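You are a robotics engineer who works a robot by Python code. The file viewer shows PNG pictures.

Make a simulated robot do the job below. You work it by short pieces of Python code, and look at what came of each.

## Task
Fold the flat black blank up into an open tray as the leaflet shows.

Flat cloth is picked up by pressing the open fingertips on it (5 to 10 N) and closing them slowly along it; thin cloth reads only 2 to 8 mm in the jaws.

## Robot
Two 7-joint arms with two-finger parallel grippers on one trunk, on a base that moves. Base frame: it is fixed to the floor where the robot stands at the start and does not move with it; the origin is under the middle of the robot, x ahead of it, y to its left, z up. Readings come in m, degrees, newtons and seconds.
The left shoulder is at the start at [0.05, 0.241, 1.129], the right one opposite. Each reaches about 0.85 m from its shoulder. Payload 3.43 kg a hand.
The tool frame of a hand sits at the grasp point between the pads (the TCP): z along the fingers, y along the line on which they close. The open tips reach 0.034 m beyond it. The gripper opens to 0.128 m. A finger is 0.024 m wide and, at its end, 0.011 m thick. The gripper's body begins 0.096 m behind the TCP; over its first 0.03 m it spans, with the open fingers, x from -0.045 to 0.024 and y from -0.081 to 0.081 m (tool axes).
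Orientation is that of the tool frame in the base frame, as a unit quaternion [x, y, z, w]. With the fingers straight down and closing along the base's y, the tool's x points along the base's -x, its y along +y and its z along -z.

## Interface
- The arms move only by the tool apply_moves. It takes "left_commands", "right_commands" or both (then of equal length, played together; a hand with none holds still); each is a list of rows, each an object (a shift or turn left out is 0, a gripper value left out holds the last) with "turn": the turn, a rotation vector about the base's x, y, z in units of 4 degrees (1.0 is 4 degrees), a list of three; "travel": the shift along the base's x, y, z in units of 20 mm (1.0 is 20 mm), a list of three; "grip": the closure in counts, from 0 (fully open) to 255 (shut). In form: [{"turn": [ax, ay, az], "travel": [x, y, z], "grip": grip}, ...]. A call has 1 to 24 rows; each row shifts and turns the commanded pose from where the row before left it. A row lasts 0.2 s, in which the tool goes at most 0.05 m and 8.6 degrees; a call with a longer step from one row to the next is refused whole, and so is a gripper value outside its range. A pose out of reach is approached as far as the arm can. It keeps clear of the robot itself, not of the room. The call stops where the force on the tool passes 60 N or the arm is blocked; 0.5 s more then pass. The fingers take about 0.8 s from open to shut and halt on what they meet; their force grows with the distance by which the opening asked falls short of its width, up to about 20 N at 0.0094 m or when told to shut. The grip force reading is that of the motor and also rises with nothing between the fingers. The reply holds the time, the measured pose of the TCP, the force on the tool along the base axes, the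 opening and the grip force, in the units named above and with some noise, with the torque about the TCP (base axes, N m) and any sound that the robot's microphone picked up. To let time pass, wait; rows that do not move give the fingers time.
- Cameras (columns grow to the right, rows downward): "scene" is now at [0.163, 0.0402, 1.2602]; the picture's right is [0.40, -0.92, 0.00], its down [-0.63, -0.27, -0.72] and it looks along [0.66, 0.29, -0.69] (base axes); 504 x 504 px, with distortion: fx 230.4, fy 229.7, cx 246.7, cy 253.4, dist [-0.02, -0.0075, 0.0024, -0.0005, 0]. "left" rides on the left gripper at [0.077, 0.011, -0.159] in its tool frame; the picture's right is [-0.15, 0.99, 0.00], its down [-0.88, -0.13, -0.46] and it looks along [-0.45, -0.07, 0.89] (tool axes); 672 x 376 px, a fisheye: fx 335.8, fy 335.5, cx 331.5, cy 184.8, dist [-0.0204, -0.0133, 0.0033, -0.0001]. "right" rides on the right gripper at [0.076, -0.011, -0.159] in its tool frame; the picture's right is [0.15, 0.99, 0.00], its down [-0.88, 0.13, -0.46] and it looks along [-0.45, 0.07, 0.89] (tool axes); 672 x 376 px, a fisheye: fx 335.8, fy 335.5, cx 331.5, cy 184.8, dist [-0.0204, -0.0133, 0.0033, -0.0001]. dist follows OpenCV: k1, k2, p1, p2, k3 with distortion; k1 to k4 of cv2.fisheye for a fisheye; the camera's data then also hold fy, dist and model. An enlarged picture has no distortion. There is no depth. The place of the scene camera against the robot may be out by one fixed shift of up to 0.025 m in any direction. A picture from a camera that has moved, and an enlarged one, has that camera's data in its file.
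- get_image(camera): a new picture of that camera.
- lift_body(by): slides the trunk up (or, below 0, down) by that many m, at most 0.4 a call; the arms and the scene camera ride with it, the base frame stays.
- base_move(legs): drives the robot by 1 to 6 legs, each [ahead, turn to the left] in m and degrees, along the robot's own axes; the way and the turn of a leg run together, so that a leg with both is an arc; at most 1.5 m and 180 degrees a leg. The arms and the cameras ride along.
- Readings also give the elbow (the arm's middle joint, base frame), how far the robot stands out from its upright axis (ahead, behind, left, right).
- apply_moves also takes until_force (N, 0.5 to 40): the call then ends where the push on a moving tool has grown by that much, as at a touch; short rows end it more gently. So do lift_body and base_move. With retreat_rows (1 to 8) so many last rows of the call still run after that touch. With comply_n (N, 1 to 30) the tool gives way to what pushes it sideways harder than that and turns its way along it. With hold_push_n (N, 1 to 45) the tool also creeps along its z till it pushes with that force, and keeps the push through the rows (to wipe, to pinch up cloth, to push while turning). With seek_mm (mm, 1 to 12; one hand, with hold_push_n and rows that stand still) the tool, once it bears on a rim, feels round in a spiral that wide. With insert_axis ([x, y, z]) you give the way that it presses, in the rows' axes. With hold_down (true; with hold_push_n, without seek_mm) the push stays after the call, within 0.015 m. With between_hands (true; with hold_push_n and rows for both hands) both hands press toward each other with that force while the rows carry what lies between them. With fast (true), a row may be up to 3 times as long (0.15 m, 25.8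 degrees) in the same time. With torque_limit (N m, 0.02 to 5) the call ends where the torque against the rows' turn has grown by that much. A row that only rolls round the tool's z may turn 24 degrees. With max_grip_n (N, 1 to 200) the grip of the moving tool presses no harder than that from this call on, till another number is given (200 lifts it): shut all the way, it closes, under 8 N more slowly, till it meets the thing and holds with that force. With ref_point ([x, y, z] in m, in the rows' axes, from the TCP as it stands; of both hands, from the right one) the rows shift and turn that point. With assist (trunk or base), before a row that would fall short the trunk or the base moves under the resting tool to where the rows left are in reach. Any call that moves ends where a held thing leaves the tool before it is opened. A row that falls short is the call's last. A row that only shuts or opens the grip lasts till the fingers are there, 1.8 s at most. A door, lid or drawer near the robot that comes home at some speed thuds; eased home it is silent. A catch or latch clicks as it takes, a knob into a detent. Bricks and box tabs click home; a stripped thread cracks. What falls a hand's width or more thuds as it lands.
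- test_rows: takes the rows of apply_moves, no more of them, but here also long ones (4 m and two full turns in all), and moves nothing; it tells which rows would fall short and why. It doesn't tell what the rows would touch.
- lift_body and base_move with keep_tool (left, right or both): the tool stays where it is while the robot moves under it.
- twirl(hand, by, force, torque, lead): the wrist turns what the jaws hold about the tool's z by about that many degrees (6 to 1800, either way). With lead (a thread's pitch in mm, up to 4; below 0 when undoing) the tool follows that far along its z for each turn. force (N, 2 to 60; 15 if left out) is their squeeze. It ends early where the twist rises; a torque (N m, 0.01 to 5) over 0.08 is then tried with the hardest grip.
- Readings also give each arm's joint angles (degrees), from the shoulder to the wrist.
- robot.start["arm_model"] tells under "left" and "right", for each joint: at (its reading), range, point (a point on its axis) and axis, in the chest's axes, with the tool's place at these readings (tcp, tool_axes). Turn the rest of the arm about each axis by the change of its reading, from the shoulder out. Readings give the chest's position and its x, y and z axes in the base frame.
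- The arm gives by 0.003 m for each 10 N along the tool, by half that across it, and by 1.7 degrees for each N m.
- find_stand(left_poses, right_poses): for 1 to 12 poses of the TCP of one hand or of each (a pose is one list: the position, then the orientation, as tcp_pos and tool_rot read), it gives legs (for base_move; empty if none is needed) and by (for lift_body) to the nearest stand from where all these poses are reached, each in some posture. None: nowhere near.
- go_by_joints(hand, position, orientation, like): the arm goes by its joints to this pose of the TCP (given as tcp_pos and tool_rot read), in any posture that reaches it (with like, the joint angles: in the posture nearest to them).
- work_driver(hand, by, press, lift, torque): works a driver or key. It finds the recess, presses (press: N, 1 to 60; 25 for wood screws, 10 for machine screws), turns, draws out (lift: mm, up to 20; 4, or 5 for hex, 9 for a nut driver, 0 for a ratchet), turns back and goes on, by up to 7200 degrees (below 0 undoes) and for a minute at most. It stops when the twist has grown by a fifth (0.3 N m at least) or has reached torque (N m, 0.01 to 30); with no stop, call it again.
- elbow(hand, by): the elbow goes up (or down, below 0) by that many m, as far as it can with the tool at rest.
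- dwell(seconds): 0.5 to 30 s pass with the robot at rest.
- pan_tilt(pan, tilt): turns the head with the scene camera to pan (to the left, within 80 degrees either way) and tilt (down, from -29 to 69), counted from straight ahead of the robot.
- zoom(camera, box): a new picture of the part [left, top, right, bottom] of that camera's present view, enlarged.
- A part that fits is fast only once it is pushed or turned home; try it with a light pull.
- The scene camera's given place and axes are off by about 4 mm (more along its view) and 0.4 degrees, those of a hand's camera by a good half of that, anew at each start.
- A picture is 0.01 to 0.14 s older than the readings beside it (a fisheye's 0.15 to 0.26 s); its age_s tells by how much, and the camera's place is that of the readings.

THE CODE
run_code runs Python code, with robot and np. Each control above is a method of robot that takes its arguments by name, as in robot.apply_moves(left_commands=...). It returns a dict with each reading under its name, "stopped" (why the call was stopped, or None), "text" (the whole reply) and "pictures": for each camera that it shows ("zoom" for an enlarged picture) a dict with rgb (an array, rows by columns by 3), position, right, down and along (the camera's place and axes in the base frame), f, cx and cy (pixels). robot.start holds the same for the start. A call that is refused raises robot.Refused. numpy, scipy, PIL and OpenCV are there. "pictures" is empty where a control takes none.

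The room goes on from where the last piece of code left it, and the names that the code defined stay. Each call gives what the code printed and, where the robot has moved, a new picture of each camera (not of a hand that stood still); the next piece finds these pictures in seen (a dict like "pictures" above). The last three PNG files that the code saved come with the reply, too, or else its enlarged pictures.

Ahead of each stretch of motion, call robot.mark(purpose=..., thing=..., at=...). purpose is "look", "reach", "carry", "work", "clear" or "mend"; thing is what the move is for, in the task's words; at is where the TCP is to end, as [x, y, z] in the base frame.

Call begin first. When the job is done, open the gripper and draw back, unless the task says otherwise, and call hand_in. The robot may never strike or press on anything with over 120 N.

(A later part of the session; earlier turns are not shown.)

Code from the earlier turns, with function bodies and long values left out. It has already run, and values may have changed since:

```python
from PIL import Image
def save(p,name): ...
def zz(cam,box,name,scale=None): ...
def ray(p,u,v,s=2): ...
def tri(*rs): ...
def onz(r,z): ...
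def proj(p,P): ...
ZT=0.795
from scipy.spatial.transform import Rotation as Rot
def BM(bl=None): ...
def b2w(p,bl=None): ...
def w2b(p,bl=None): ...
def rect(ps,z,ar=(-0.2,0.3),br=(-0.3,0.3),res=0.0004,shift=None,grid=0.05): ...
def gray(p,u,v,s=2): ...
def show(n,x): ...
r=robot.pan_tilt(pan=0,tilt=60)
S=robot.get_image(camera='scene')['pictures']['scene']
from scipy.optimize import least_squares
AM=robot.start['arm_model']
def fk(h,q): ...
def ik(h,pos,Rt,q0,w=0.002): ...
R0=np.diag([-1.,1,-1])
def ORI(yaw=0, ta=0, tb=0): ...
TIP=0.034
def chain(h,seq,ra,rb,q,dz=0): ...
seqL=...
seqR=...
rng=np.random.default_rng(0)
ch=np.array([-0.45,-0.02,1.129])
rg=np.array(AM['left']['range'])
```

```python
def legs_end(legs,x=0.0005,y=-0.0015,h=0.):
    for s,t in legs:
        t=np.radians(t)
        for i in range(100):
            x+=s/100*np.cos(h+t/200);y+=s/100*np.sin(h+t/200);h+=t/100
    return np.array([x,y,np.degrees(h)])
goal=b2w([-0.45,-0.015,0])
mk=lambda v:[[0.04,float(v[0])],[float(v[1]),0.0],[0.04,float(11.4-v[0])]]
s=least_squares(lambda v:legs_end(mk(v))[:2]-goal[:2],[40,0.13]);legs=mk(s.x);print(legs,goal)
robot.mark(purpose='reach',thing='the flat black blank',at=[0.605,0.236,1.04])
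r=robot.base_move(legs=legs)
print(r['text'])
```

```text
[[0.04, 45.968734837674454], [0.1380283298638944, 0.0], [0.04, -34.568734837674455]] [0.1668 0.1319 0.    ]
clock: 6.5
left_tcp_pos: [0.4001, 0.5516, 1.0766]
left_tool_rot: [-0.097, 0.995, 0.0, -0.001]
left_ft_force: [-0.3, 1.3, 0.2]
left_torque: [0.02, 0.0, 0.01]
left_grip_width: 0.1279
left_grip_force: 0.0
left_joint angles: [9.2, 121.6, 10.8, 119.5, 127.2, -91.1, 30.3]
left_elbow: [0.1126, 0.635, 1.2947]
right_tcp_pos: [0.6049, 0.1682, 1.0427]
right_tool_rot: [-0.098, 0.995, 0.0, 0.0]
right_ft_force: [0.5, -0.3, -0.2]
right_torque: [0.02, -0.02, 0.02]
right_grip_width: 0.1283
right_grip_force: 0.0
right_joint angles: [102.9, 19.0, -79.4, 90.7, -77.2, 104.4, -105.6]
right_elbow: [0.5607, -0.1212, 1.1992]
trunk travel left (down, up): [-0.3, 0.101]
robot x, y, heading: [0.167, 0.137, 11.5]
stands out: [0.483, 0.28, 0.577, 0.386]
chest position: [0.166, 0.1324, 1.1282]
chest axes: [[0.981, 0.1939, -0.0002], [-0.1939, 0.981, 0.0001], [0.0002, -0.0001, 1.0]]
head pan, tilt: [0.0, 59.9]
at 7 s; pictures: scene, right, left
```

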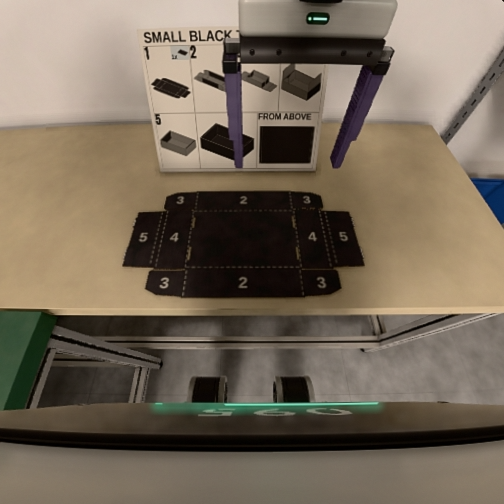

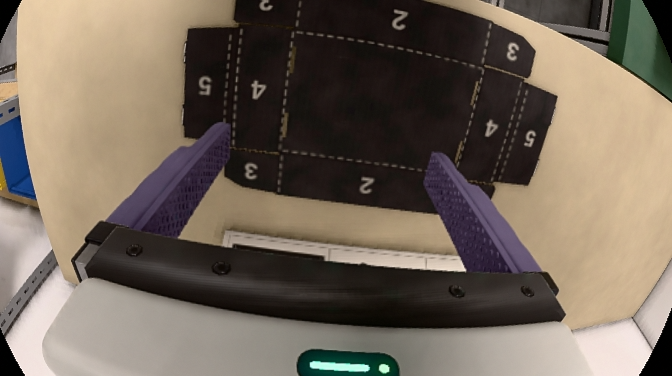

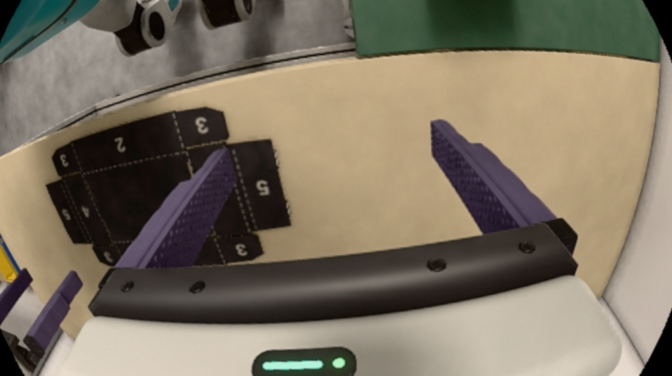

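```python
def Z(cam,box): return robot.zoom(camera=cam,box=box)['pictures']['zoom']
S3=Z('scene',[115,180,250,315]);S4=Z('scene',[240,180,375,315])
R3=Z('right',[170,0,390,220]);R4=Z('right',[350,0,570,220])
L3=Z('left',[140,90,310,260]);L4=Z('left',[30,100,190,260])
kw=dict(ar=(-0.18,0.18),br=(-0.28,0.28))
rect([S3,S4],ZT,**kw).save('a.png');rect([R3,R4],ZT,**kw).save('b.png');rect([L4,L3],ZT,**kw).save('c.png')
print(S3['position'],R3['position'],L3['position'])
```

```text
[0.3132 0.1612 1.2343] [0.5333 0.1427 1.2011] [0.3217 0.5461 1.2367]
at 7 s; pictures: a.png, b.png, c.png
```

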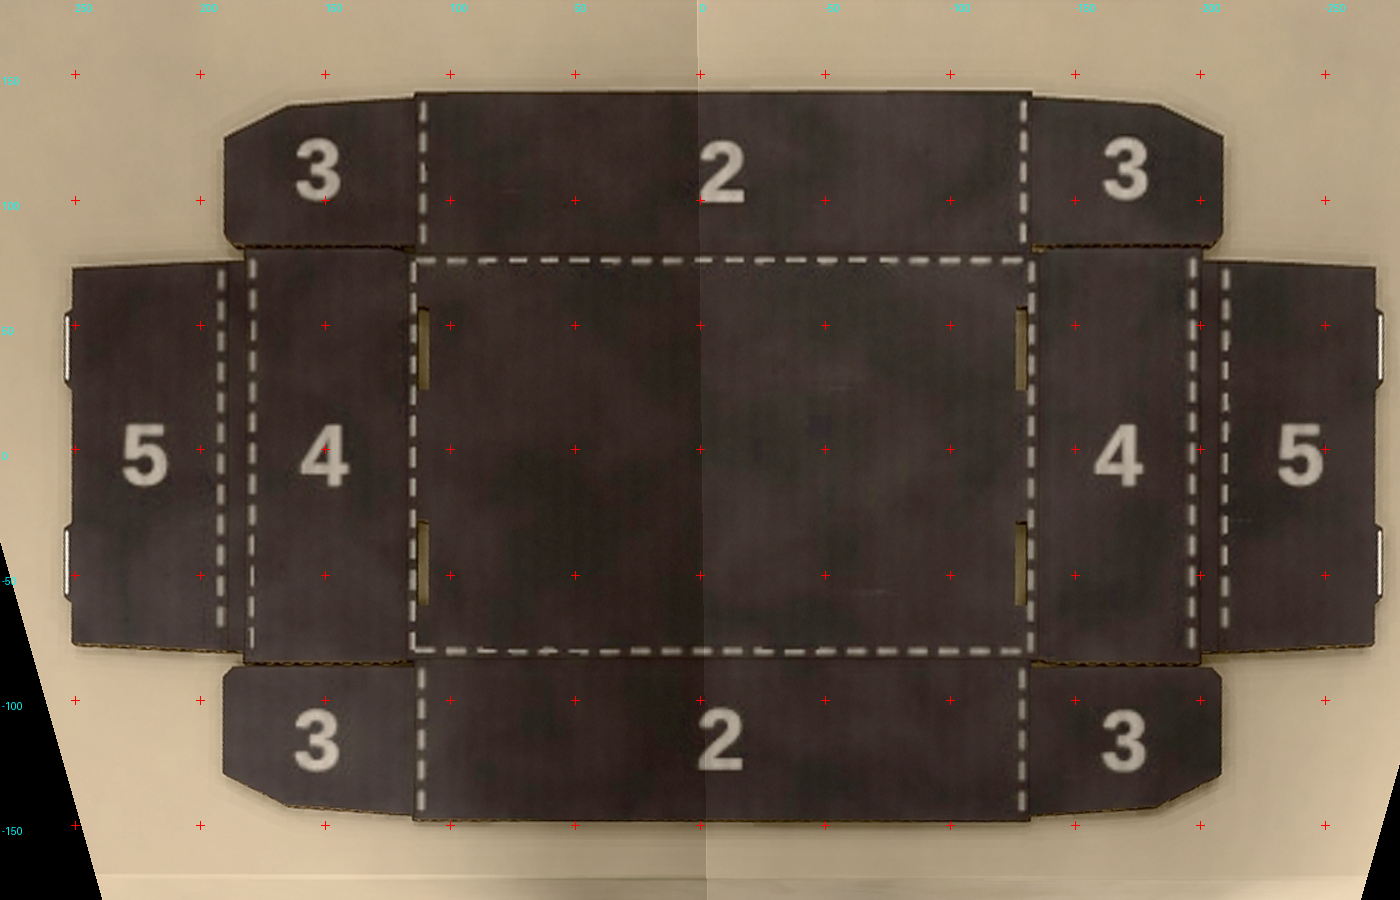

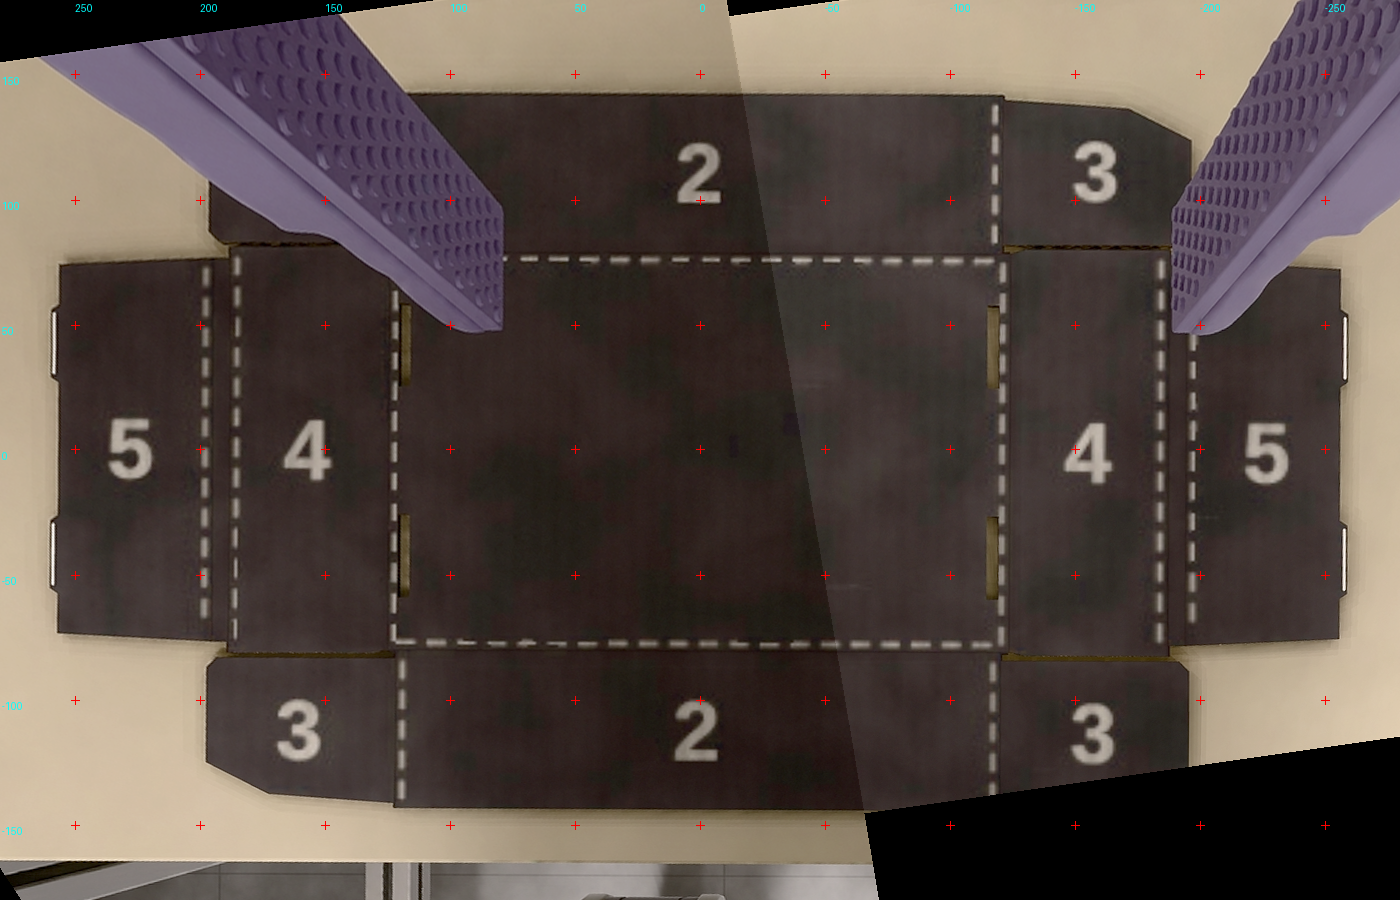

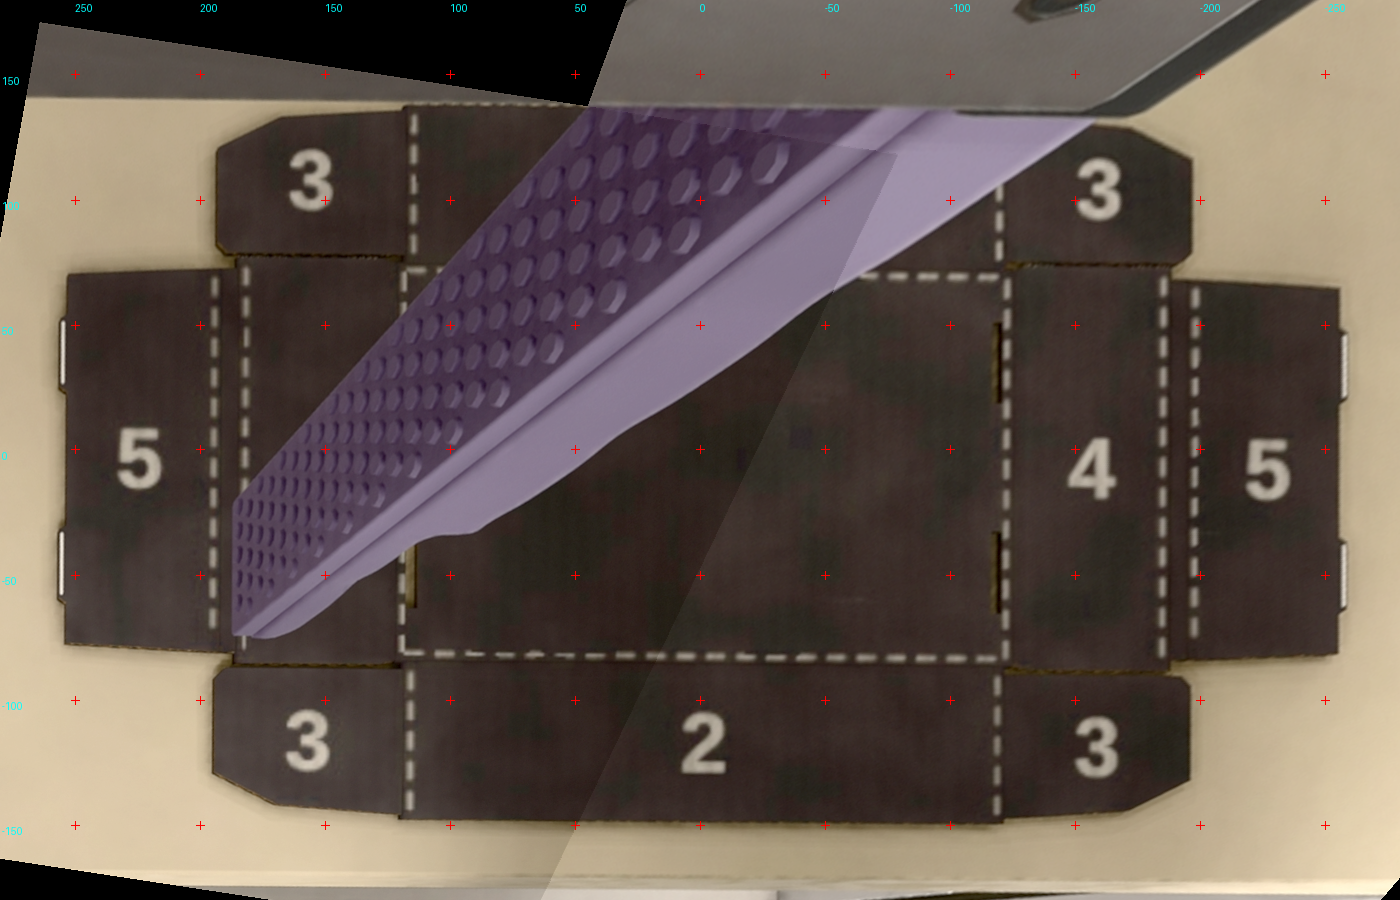

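```python
st=r
BL={'c':b2w([-0.002,0,0])[:2],'th':np.radians(11.3)}
Z0=0.792   # table top (to be felt)
def pose(h,s=None):
    s=s or st
    p=w2b(s[h+'_tcp_pos']);Rm=BM().T@Rot.from_quat(s[h+'_tool_rot']).as_matrix()
    tip=p+Rm[:,2]*TIP;tip[2]-=Z0
    return tip,Rm
def cnt(w): return float(np.clip(255*(1-w/0.128),0,255))
def rows_from(h,poses,start=None):
    # poses: list of (tip in blank frame, R in blank frame, opening or None)
    tip,Rm=start or pose(h);p=tip-Rm[:,2]*TIP;out=[]
    for t,Rn,w in poses:
        pn=np.asarray(t,float)-Rn[:,2]*TIP
        d={'travel':(BM()@(pn-p)/0.02).tolist(),'turn':(BM()@np.degrees(Rot.from_matrix(Rn@Rm.T).as_rotvec())/4).tolist()}
        if w is not None:d['grip']=int(round(cnt(w)))
        out.append(d);p,Rm=pn,Rn
    return out
from scipy.interpolate import PchipInterpolator
def smooth(h,wps,v=0.035,va=7.0,n=None,start=None,w0=None,ease=True):
    # wps: (tip,R,w); a flowing path through them, v = longest step per row
    tip,Rm=start or pose(h);w=st[h+'_grip_width'] if w0 is None else w0
    T=[tip];Rs=[Rm];Ws=[w];s=[0]
    for t,Rn,wn in wps:
        t=np.asarray(t,float);Rn=Rs[-1] if Rn is None else Rn
        ang=np.degrees(Rot.from_matrix(Rn@Rs[-1].T).magnitude())
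        s.append(s[-1]+max(np.linalg.norm(t-T[-1])/v,ang/va,0.2));T.append(t);Rs.append(Rn);Ws.append(Ws[-1] if wn is None else wn)
    rv=np.array([Rot.from_matrix(x@Rm.T).as_rotvec() for x in Rs])
    f=PchipInterpolator(s,np.c_[np.array(T),rv,Ws])
    n=n or int(np.ceil(s[-1]*(1.2 if ease else 1)))+(1 if ease else 0)
    u=np.linspace(0,1,n+1)[1:]
    if ease:u=0.65*u+0.35*(u*u*(3-2*u))
    anyw=any(x[2] is not None for x in wps)
    return [(x[:3],Rot.from_rotvec(x[3:6]).as_matrix()@Rm,x[6] if anyw else None) for x in f(u*s[-1])]
def rep(hs=('left','right')):
    for h in hs:
        t,Rm=pose(h)
        print(h,'tip',np.round(t*1000,1),'z-ax',np.round(Rm[:,2],3),'y-ax',np.round(Rm[:,1],3),'F',np.round(BM().T@np.array(st[h+'_ft_force']),1),'T',np.round(BM().T@np.array(st[h+'_torque']),2),'w',st[h+'_grip_width'],'gf',st[h+'_grip_force'])
    extra=[l for l in st['text'].split('\n') if not l.startswith(('left_t','right_t','left_f','right_f','left_g','right_g','left_e','right_e','trunk','robot x','stands','chest','head'))]
    print(' | '.join(extra),'| stopped:',st['stopped'])
def mv(left=None,right=None,quiet=False,**k):
    global st
    a={}
    if left is not None:a['left_commands']=left
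    if right is not None:a['right_commands']=right
    st=robot.apply_moves(**a,**k)
    if not quiet:rep([h for h,x in (('left',left),('right',right)) if x is not None])
    return st
def step(d,n,grip=None):
    r={'travel':(BM()@np.array(d,float)/n/0.02).tolist()}
    if grip is not None:r['grip']=int(round(cnt(grip)))
    return [dict(r) for i in range(n)]
def tcpw(tip,Rm):
    p=np.asarray(tip,float)-Rm[:,2]*TIP+[0,0,Z0];return [float(x) for x in b2w(p)]
def mark(purpose,thing,tip,Rm): robot.mark(purpose=purpose,thing=thing,at=tcpw(tip,Rm))
RH=ORI(0,35)
rows=rows_from('right',smooth('right',[([-0.008,-0.028,0.018],RH,0.0)]))
print(len(rows),robot.test_rows(right_commands=rows)['text'])
mark('reach','bottom panel of the blank',[-0.008,-0.028,0.006],RH)
mv(right=rows)
mv(right=step([0,0,-0.020],10),until_force=3)
```

```text
8 every row is in reach
right tip [ -6.9 -28.5  16.5] z-ax [ 0.004  0.571 -0.821] y-ax [-0.004  0.821  0.571] F [0.3 0.4 0.3] T [-0.   -0.02 -0.01] w 0.0 gf 14.4
clock: 8.6 | left_joint angles: [9.2, 121.5, 10.7, 119.6, 127.1, -91.0, 30.4] | right_joint angles: [70.4, 39.7, -83.1, 103.0, -87.8, 57.2, -123.4] | right joints allow a turn about the tool's z of: [340.0, -40.0] | stopped: None
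right tip [ -7.2 -28.6  16.3] z-ax [ 0.002  0.571 -0.821] y-ax [-0.003  0.821  0.571] F [-1.1 -0.8  1.3] T [ 0.01  0.01 -0.01] w 0.0 gf 14.9
clock: 9.6 | left_joint angles: [9.2, 121.5, 10.7, 119.6, 127.1, -91.0, 30.4] | right_joint angles: [70.4, 39.7, -83.1, 103.0, -87.8, 57.3, -123.2] | right joints allow a turn about the tool's z of: [300.0, -40.0] | stopped in row 3 (right hand): the force on the tool changed by as much as was asked; the commanded pose now lies on the row's line, as far along as the tool got | stopped: stopped in row 3 (right hand): the force on the tool changed by as much as was asked; the commanded pose now lies on the row's line, as far along as the tool got
at 10 s; pictures: scene, right
```

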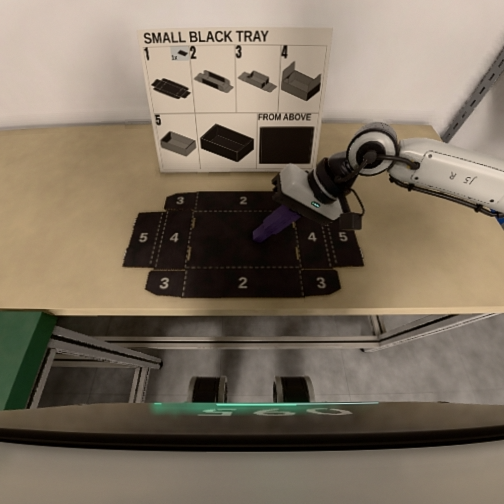

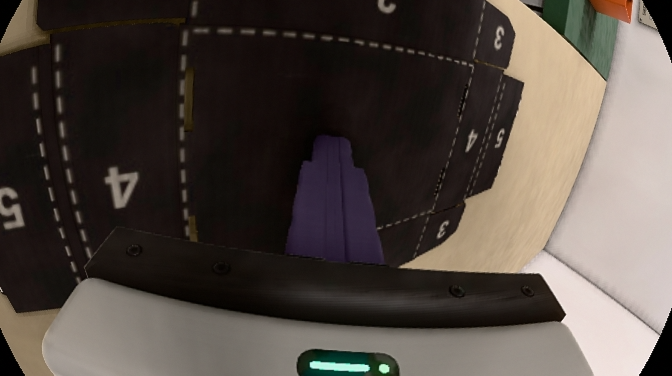

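```python
R5=Z('right',[160,0,340,180]);R6=Z('right',[340,0,520,180]);R7=Z('right',[160,100,340,280])
kw=dict(ar=(-0.12,0.12),br=(-0.2,0.2))
rect([R7,R6,R5],ZT,**kw).save('a.png')
zz('scene',[230,195,300,265],'b.png',2)
zz('right',[280,95,380,195],'c.png',1.5)
print(R5['position'],w2b(R5['position']))
```

```text
[0.55   0.0743 0.9603] [-0.0835 -0.1473  0.9603]
at 10 s; pictures: a.png, b.png, c.png
```

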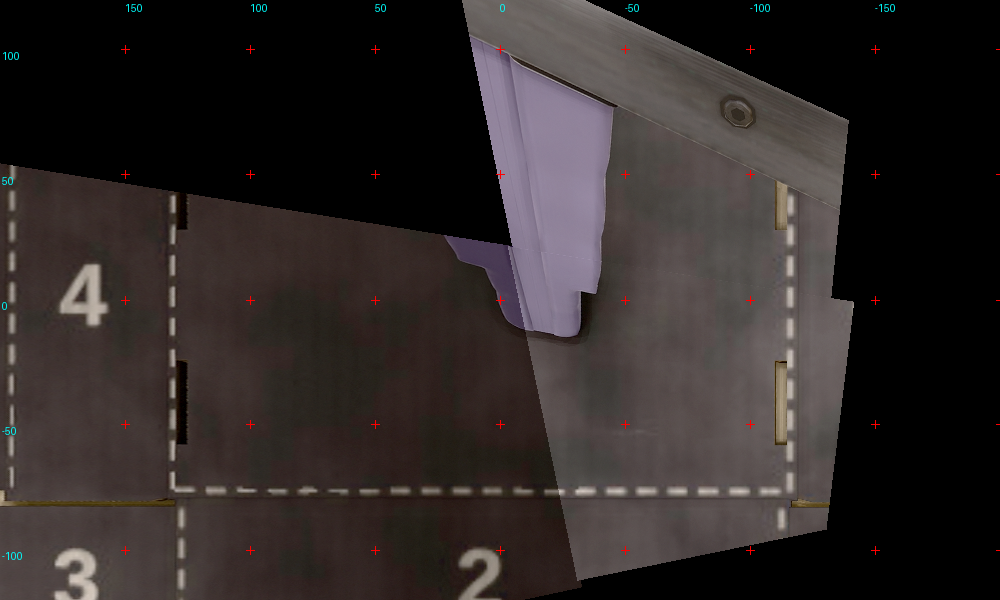

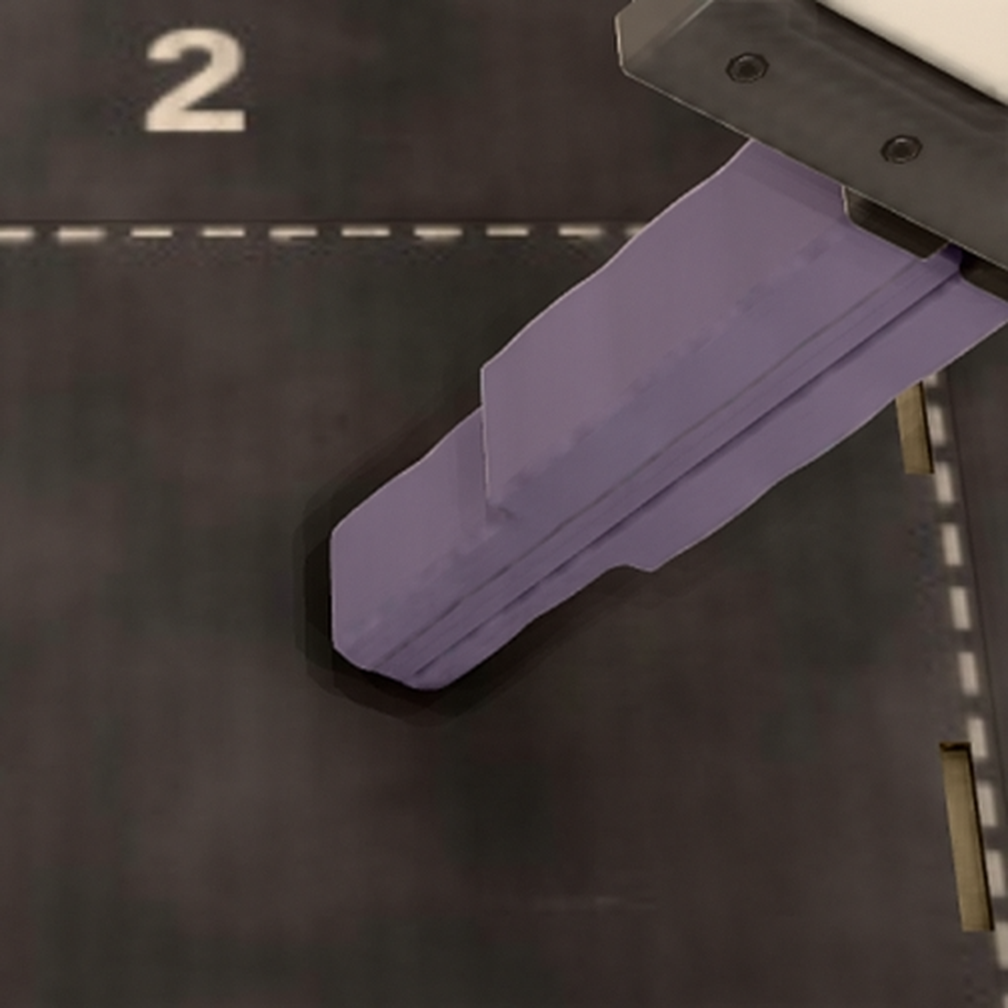

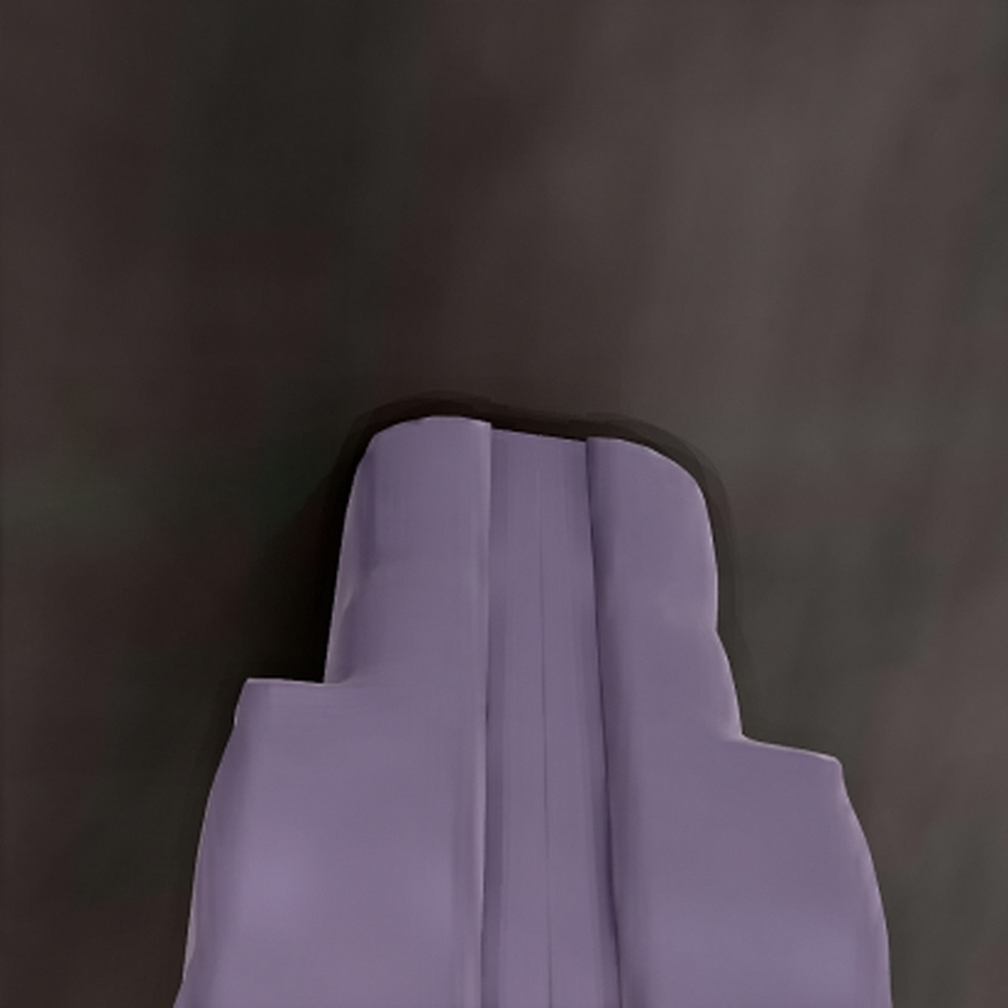

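```python
Z0=0.799;ZT=0.802
mark('work','hold down the bottom panel',pose('right')[0],RH)
try:
    mv(right=step([0,0,0],6),hold_push_n=18,hold_down=True,insert_axis=[0,0,-1])
except robot.Refused as e:
    print('refused',e)
```

```text
right tip [ -6.5 -28.1   7. ] z-ax [ 0.005  0.581 -0.814] y-ax [-0.004  0.814  0.581] F [-1.3 -4.1 18.1] T [0.08 0.06 0.  ] w 0.0 gf 15.1
clock: 11.0 | left_mean force: [-0.04, -0.22, -0.16] | left_joint angles: [9.2, 121.4, 10.7, 119.6, 127.0, -90.9, 30.4] | right_mean force: [0.16, -3.41, 13.72] | right_still pressing with: 18 | right_joint angles: [69.6, 39.9, -82.9, 102.7, -87.6, 56.6, -124.2] | right joints allow a turn about the tool's z of: [290.0, -40.0] | stopped: None
at 11 s; pictures: scene
```

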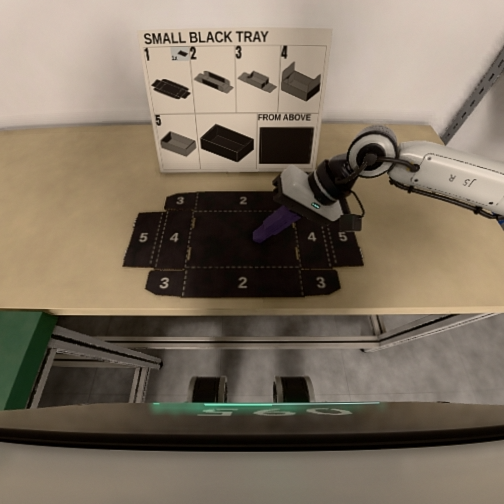

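```python
LN=ORI(-90,0,-3)
def chestT():
    C=np.array(st['chest axes']).T
    return np.array(st['chest position']),C
def fkb(h,q):
    c,C=chestT();p,Rm,P=fk(h,q)
    Rb=BM().T@C@Rm;t=w2b(c+C@p)+Rb[:,2]*TIP;t[2]-=Z0
    return t,Rb,w2b(c+P@C.T)-[0,0,Z0]
def ikb(h,tip,Rb,q0):
    c,C=chestT()
    return ik(h,C.T@(np.array(tcpw(tip,Rb))-c),C.T@BM()@Rb,np.array(q0,float))
tgt=[-0.105,0.075,0.09]
q1,e,el=ikb('left',tgt,LN,[95,28,-95,118,90,-88,0]);print(q1,e)
q0=np.array(st['left_joint angles'])
for s in np.linspace(0,1,11):
    t,Rb,P=fkb('left',q0+(q1-q0)*s);print(np.round(t,3),np.round(Rb[:,2],2),np.round(P[3],3),np.round(P[5],3))
```

```text
[101.4243  32.5125 -95.8949 124.6364  95.1718 -84.8535   1.6667] 1.0872957477993688e-07
[-0.138  0.349  0.245] [ 0. -0. -1.] [-0.405  0.488  0.497] [-0.139  0.349  0.515]
[-0.137  0.354  0.22 ] [ 0.03 -0.12 -0.99] [-0.417  0.512  0.451] [-0.146  0.388  0.488]
[-0.13   0.342  0.193] [ 0.05 -0.24 -0.97] [-0.413  0.527  0.402] [-0.143  0.407  0.454]
[-0.12   0.313  0.167] [ 0.04 -0.34 -0.94] [-0.394  0.535  0.358] [-0.131  0.405  0.421]
[-0.109  0.272  0.148] [ 0.02 -0.41 -0.91] [-0.363  0.534  0.321] [-0.113  0.383  0.394]
[-0.1    0.224  0.135] [-0.02 -0.45 -0.89] [-0.321  0.524  0.297] [-0.094  0.344  0.376]
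[-0.097  0.174  0.126] [-0.06 -0.44 -0.9 ] [-0.275  0.506  0.287] [-0.08   0.293  0.368]
[-0.1    0.13   0.119] [-0.09 -0.39 -0.92] [-0.229  0.482  0.292] [-0.075  0.234  0.367]
[-0.105  0.097  0.111] [-0.09 -0.29 -0.95] [-0.186  0.451  0.311] [-0.082  0.175  0.368]
[-0.109  0.078  0.101] [-0.04 -0.16 -0.99] [-0.153  0.415  0.343] [-0.098  0.12   0.367]
[-0.105  0.075  0.09 ] [ 0.05  0.   -1.  ] [-0.132  0.374  0.384] [-0.119  0.075  0.36 ]
at 11 s; pictures: none, as the robot has not moved
```

```python
def quat(Rb): return [float(x) for x in Rot.from_matrix(BM()@Rb).as_quat()]
mark('reach','near long wall (2)',[-0.097,0.035,0.003],LN)
st=robot.go_by_joints(hand='left',position=tcpw(tgt,LN),orientation=quat(LN),like=[float(x) for x in q1])
rep()
L5=Z('left',[200,0,460,260]);L6=Z('left',[90,20,330,260]);L7=Z('left',[380,20,620,260])
rect([L6,L7,L5],ZT,ar=(-0.2,0.2),br=(-0.2,0.25)).save('a.png')
```

```text
left tip [-104.8   76.2   90.9] z-ax [ 0.06  -0.    -0.998] y-ax [ 0.998 -0.     0.06 ] F [-0.7  0.1  0.3] T [0.02 0.01 0.  ] w 0.1279 gf 0.0
right tip [ -6.4 -28.    6.8] z-ax [ 0.005  0.581 -0.814] y-ax [-0.004  0.814  0.581] F [-2.  -4.4 19.1] T [0.09 0.03 0.03] w 0.0 gf 14.8
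clock: 16.7 | left_joint angles: [99.3, 32.6, -93.4, 124.8, 94.1, -87.0, 2.1] | right_still pressing with: 18 | right_joint angles: [70.2, 40.0, -83.6, 102.7, -87.2, 56.1, -124.2] | stopped: None
at 17 s; pictures: scene, left, a.png
```

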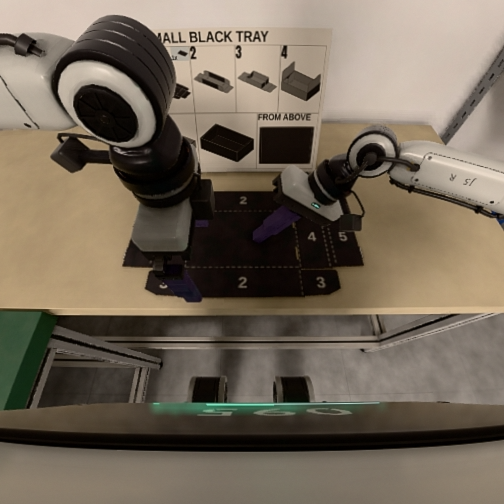

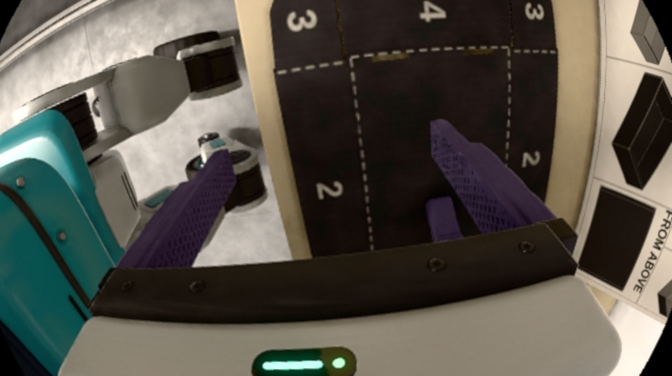

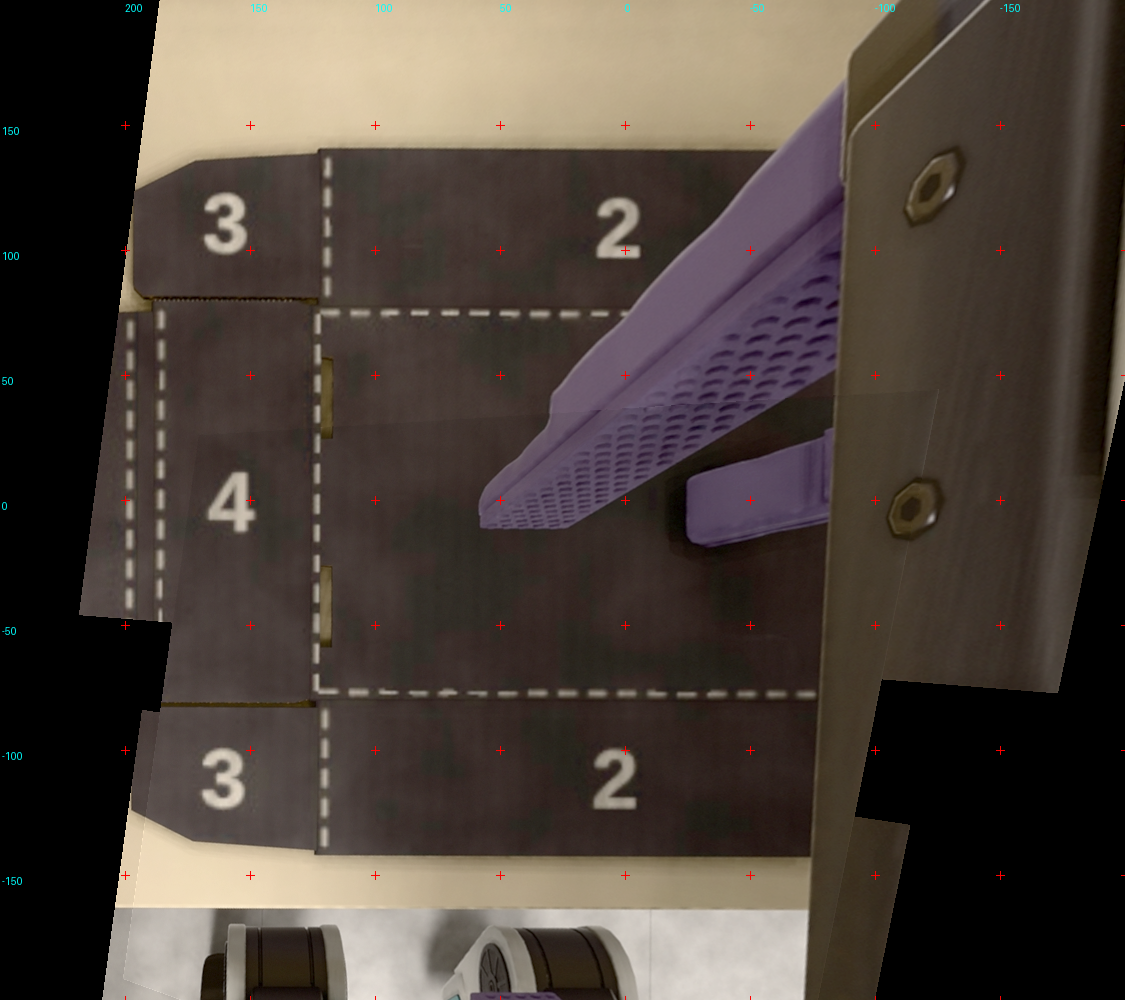

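```python
rows=rows_from('left',smooth('left',[([-0.097,0.040,0.009],LN,0.100)],v=0.025))
print(len(rows),robot.test_rows(left_commands=rows)['text'])
mv(left=rows)
mv(left=step([0,0,-0.011],11),until_force=2)
zz('left',[200,100,320,220],'a.png',1.5)
```

```text
6 every row is in reach
left tip [-97.2  37.8   7.9] z-ax [ 0.047  0.005 -0.999] y-ax [ 0.999 -0.     0.047] F [ 0.5 -0.2  0.2] T [ 0.02 -0.01 -0.03] w 0.1002 gf 0.0
clock: 18.3 | left_joint angles: [91.6, 24.1, -101.2, 118.1, 83.7, -80.4, 4.8] | right_still pressing with: 18 | right_joint angles: [70.7, 40.0, -83.3, 103.0, -86.9, 56.7, -123.8] | left joints allow a turn about the tool's z of: [170.0, -170.0] | stopped: None
left tip [-96.2  38.8   4.2] z-ax [ 0.044  0.003 -0.999] y-ax [ 0.999 -0.     0.044] F [1.3 0.7 1.6] T [ 0.01  0.05 -0.06] w 0.1002 gf 0.0
clock: 20.1 | left_joint angles: [91.2, 24.2, -101.4, 117.8, 83.3, -80.1, 4.4] | right_still pressing with: 18 | right_joint angles: [70.7, 40.0, -83.3, 103.0, -86.9, 56.7, -123.8] | left joints allow a turn about the tool's z of: [170.0, -170.0] | stopped in row 6 (left hand): the force on the tool changed by as much as was asked; the commanded pose now lies on the row's line, as far along as the tool got | stopped: stopped in row 6 (left hand): the force on the tool changed by as much as was asked; the commanded pose now lies on the row's line, as far along as the tool got
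at 20 s; pictures: scene, left, a.png
```

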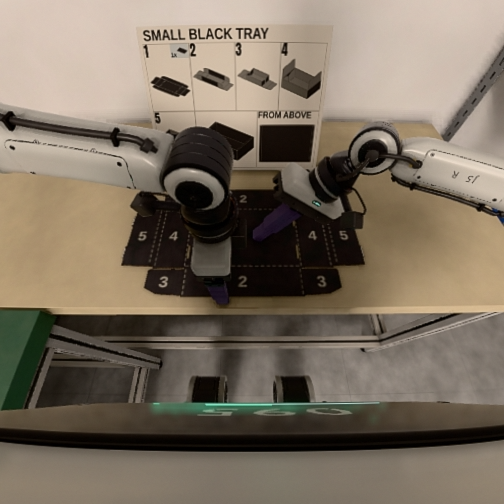

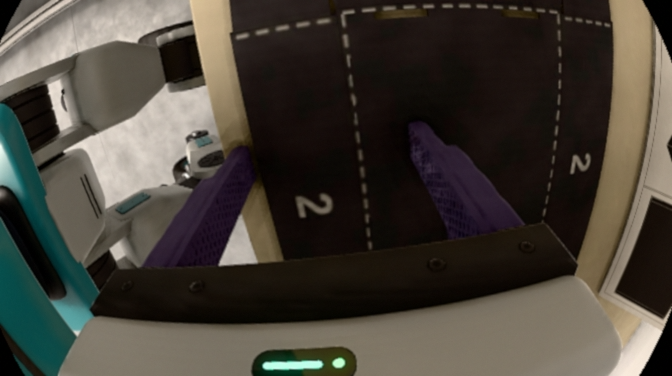

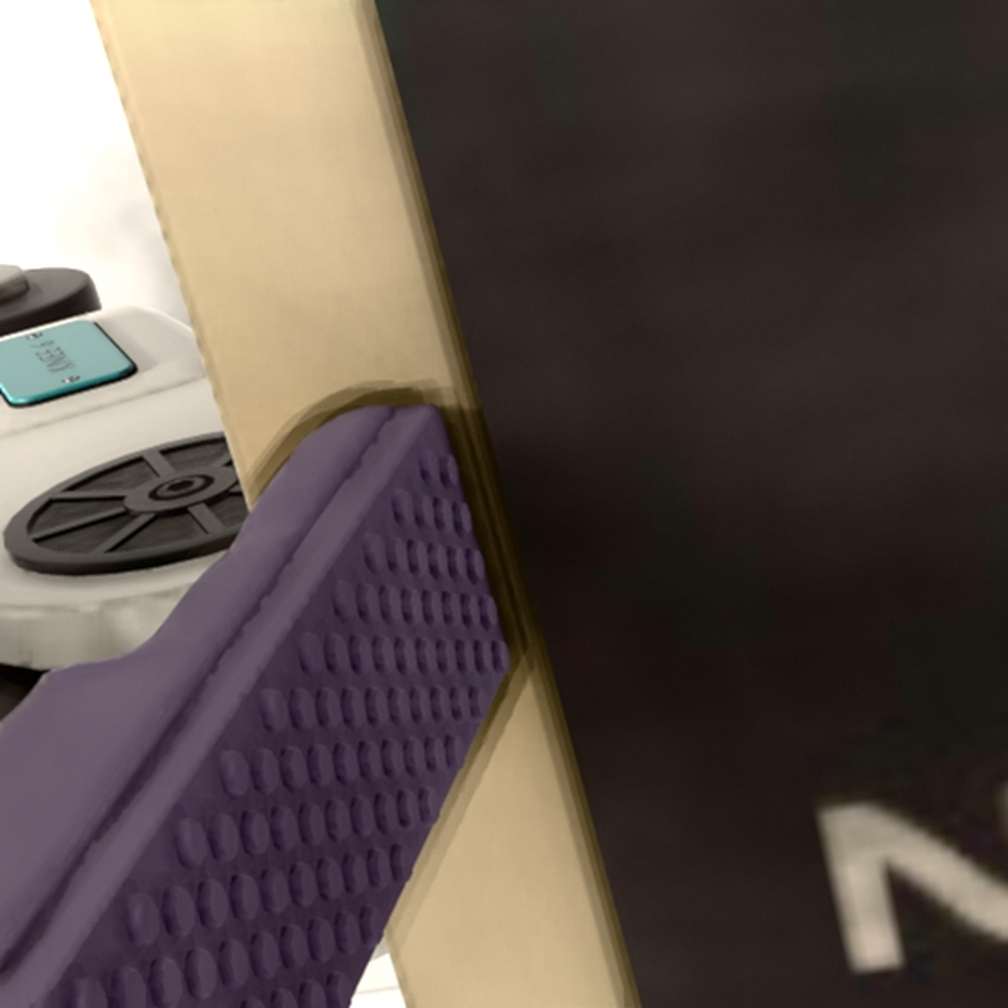

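```python
mark('work','near long wall (2)',[-0.005,0.039,0.042],LN)
mv(left=step([0.008,0,0],12),until_force=5)
zz('left',[200,100,320,220],'a.png',1.5)
```

```text
left tip [-92.9  39.4   3.2] z-ax [ 0.036  0.003 -0.999] y-ax [ 0.999 -0.005  0.036] F [-2.5  0.7  0.3] T [ 0.    0.12 -0.01] w 0.101 gf 0.7
clock: 23.1 | left_joint angles: [90.9, 24.1, -101.2, 116.5, 83.9, -80.2, 3.0] | right_still pressing with: 18 | right_joint angles: [70.7, 40.0, -83.3, 103.0, -86.9, 56.6, -123.8] | left joints allow a turn about the tool's z of: [170.0, -170.0] | stopped in row 12 (left hand): the force on the tool changed by as much as was asked; the commanded pose now lies on the row's line, as far along as the tool got | stopped: stopped in row 12 (left hand): the force on the tool changed by as much as was asked; the commanded pose now lies on the row's line, as far along as the tool got
at 23 s; pictures: scene, left, a.png
```

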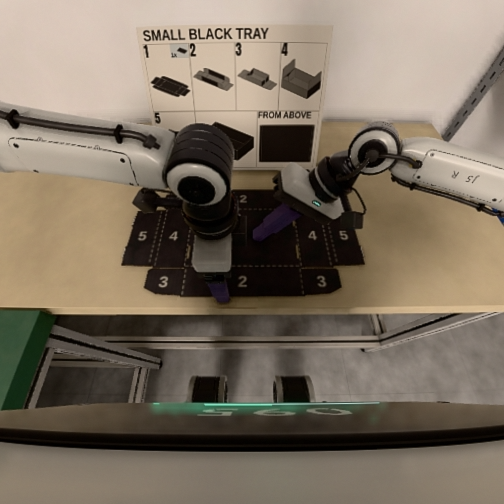

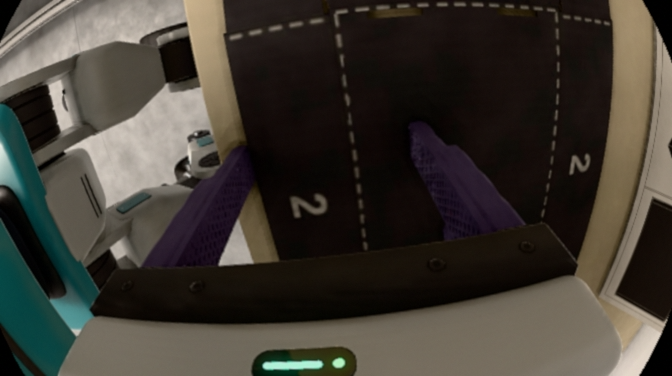

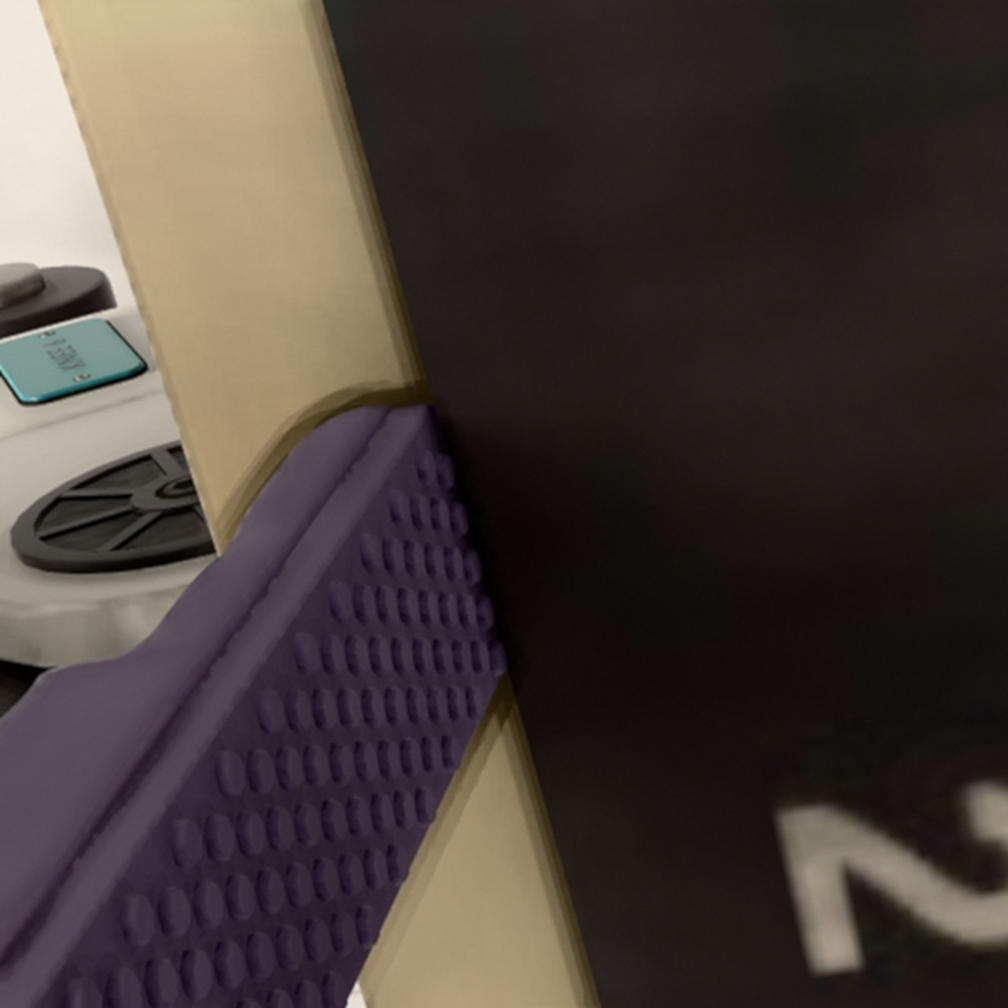

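```python
def rel(pts):
    # pts: cumulative offsets (blank frame) -> rows
    pts=np.vstack([[0,0,0],pts]);return [{'travel':(BM()@d/0.02).tolist()} for d in np.diff(pts,axis=0)]
Rw=0.062
pts=[[0.0015,0,0],[0.0025,0,0]]+[[0.0025+Rw*(1-np.cos(t)),0,Rw*np.sin(t)] for t in np.radians([1.5,4,7.5,11.5,16,20.5,25])]
pts+= [pts[-1]]*3
mv(left=rel(pts))
zz('left',[180,20,400,240],'a.png',1.5)
zz('scene',[140,215,270,345],'b.png',2)
```

```text
left tip [-84.   37.6  29. ] z-ax [ 0.047  0.005 -0.999] y-ax [ 0.999 -0.002  0.047] F [ 0.8  0.1 -0.1] T [-0.   -0.02  0.  ] w 0.1001 gf 0.2
clock: 25.5 | left_mean force: [-0.03, -0.34, -0.11] | left_joint angles: [93.4, 24.5, -98.5, 115.9, 87.1, -82.5, 1.6] | right_mean force: [1.03, -3.77, 18.74] | right_still pressing with: 18 | right_joint angles: [70.7, 40.0, -83.3, 103.0, -87.1, 56.5, -123.8] | left joints allow a turn about the tool's z of: [170.0, -170.0] | stopped: None
at 26 s; pictures: scene, left, a.png, b.png
```

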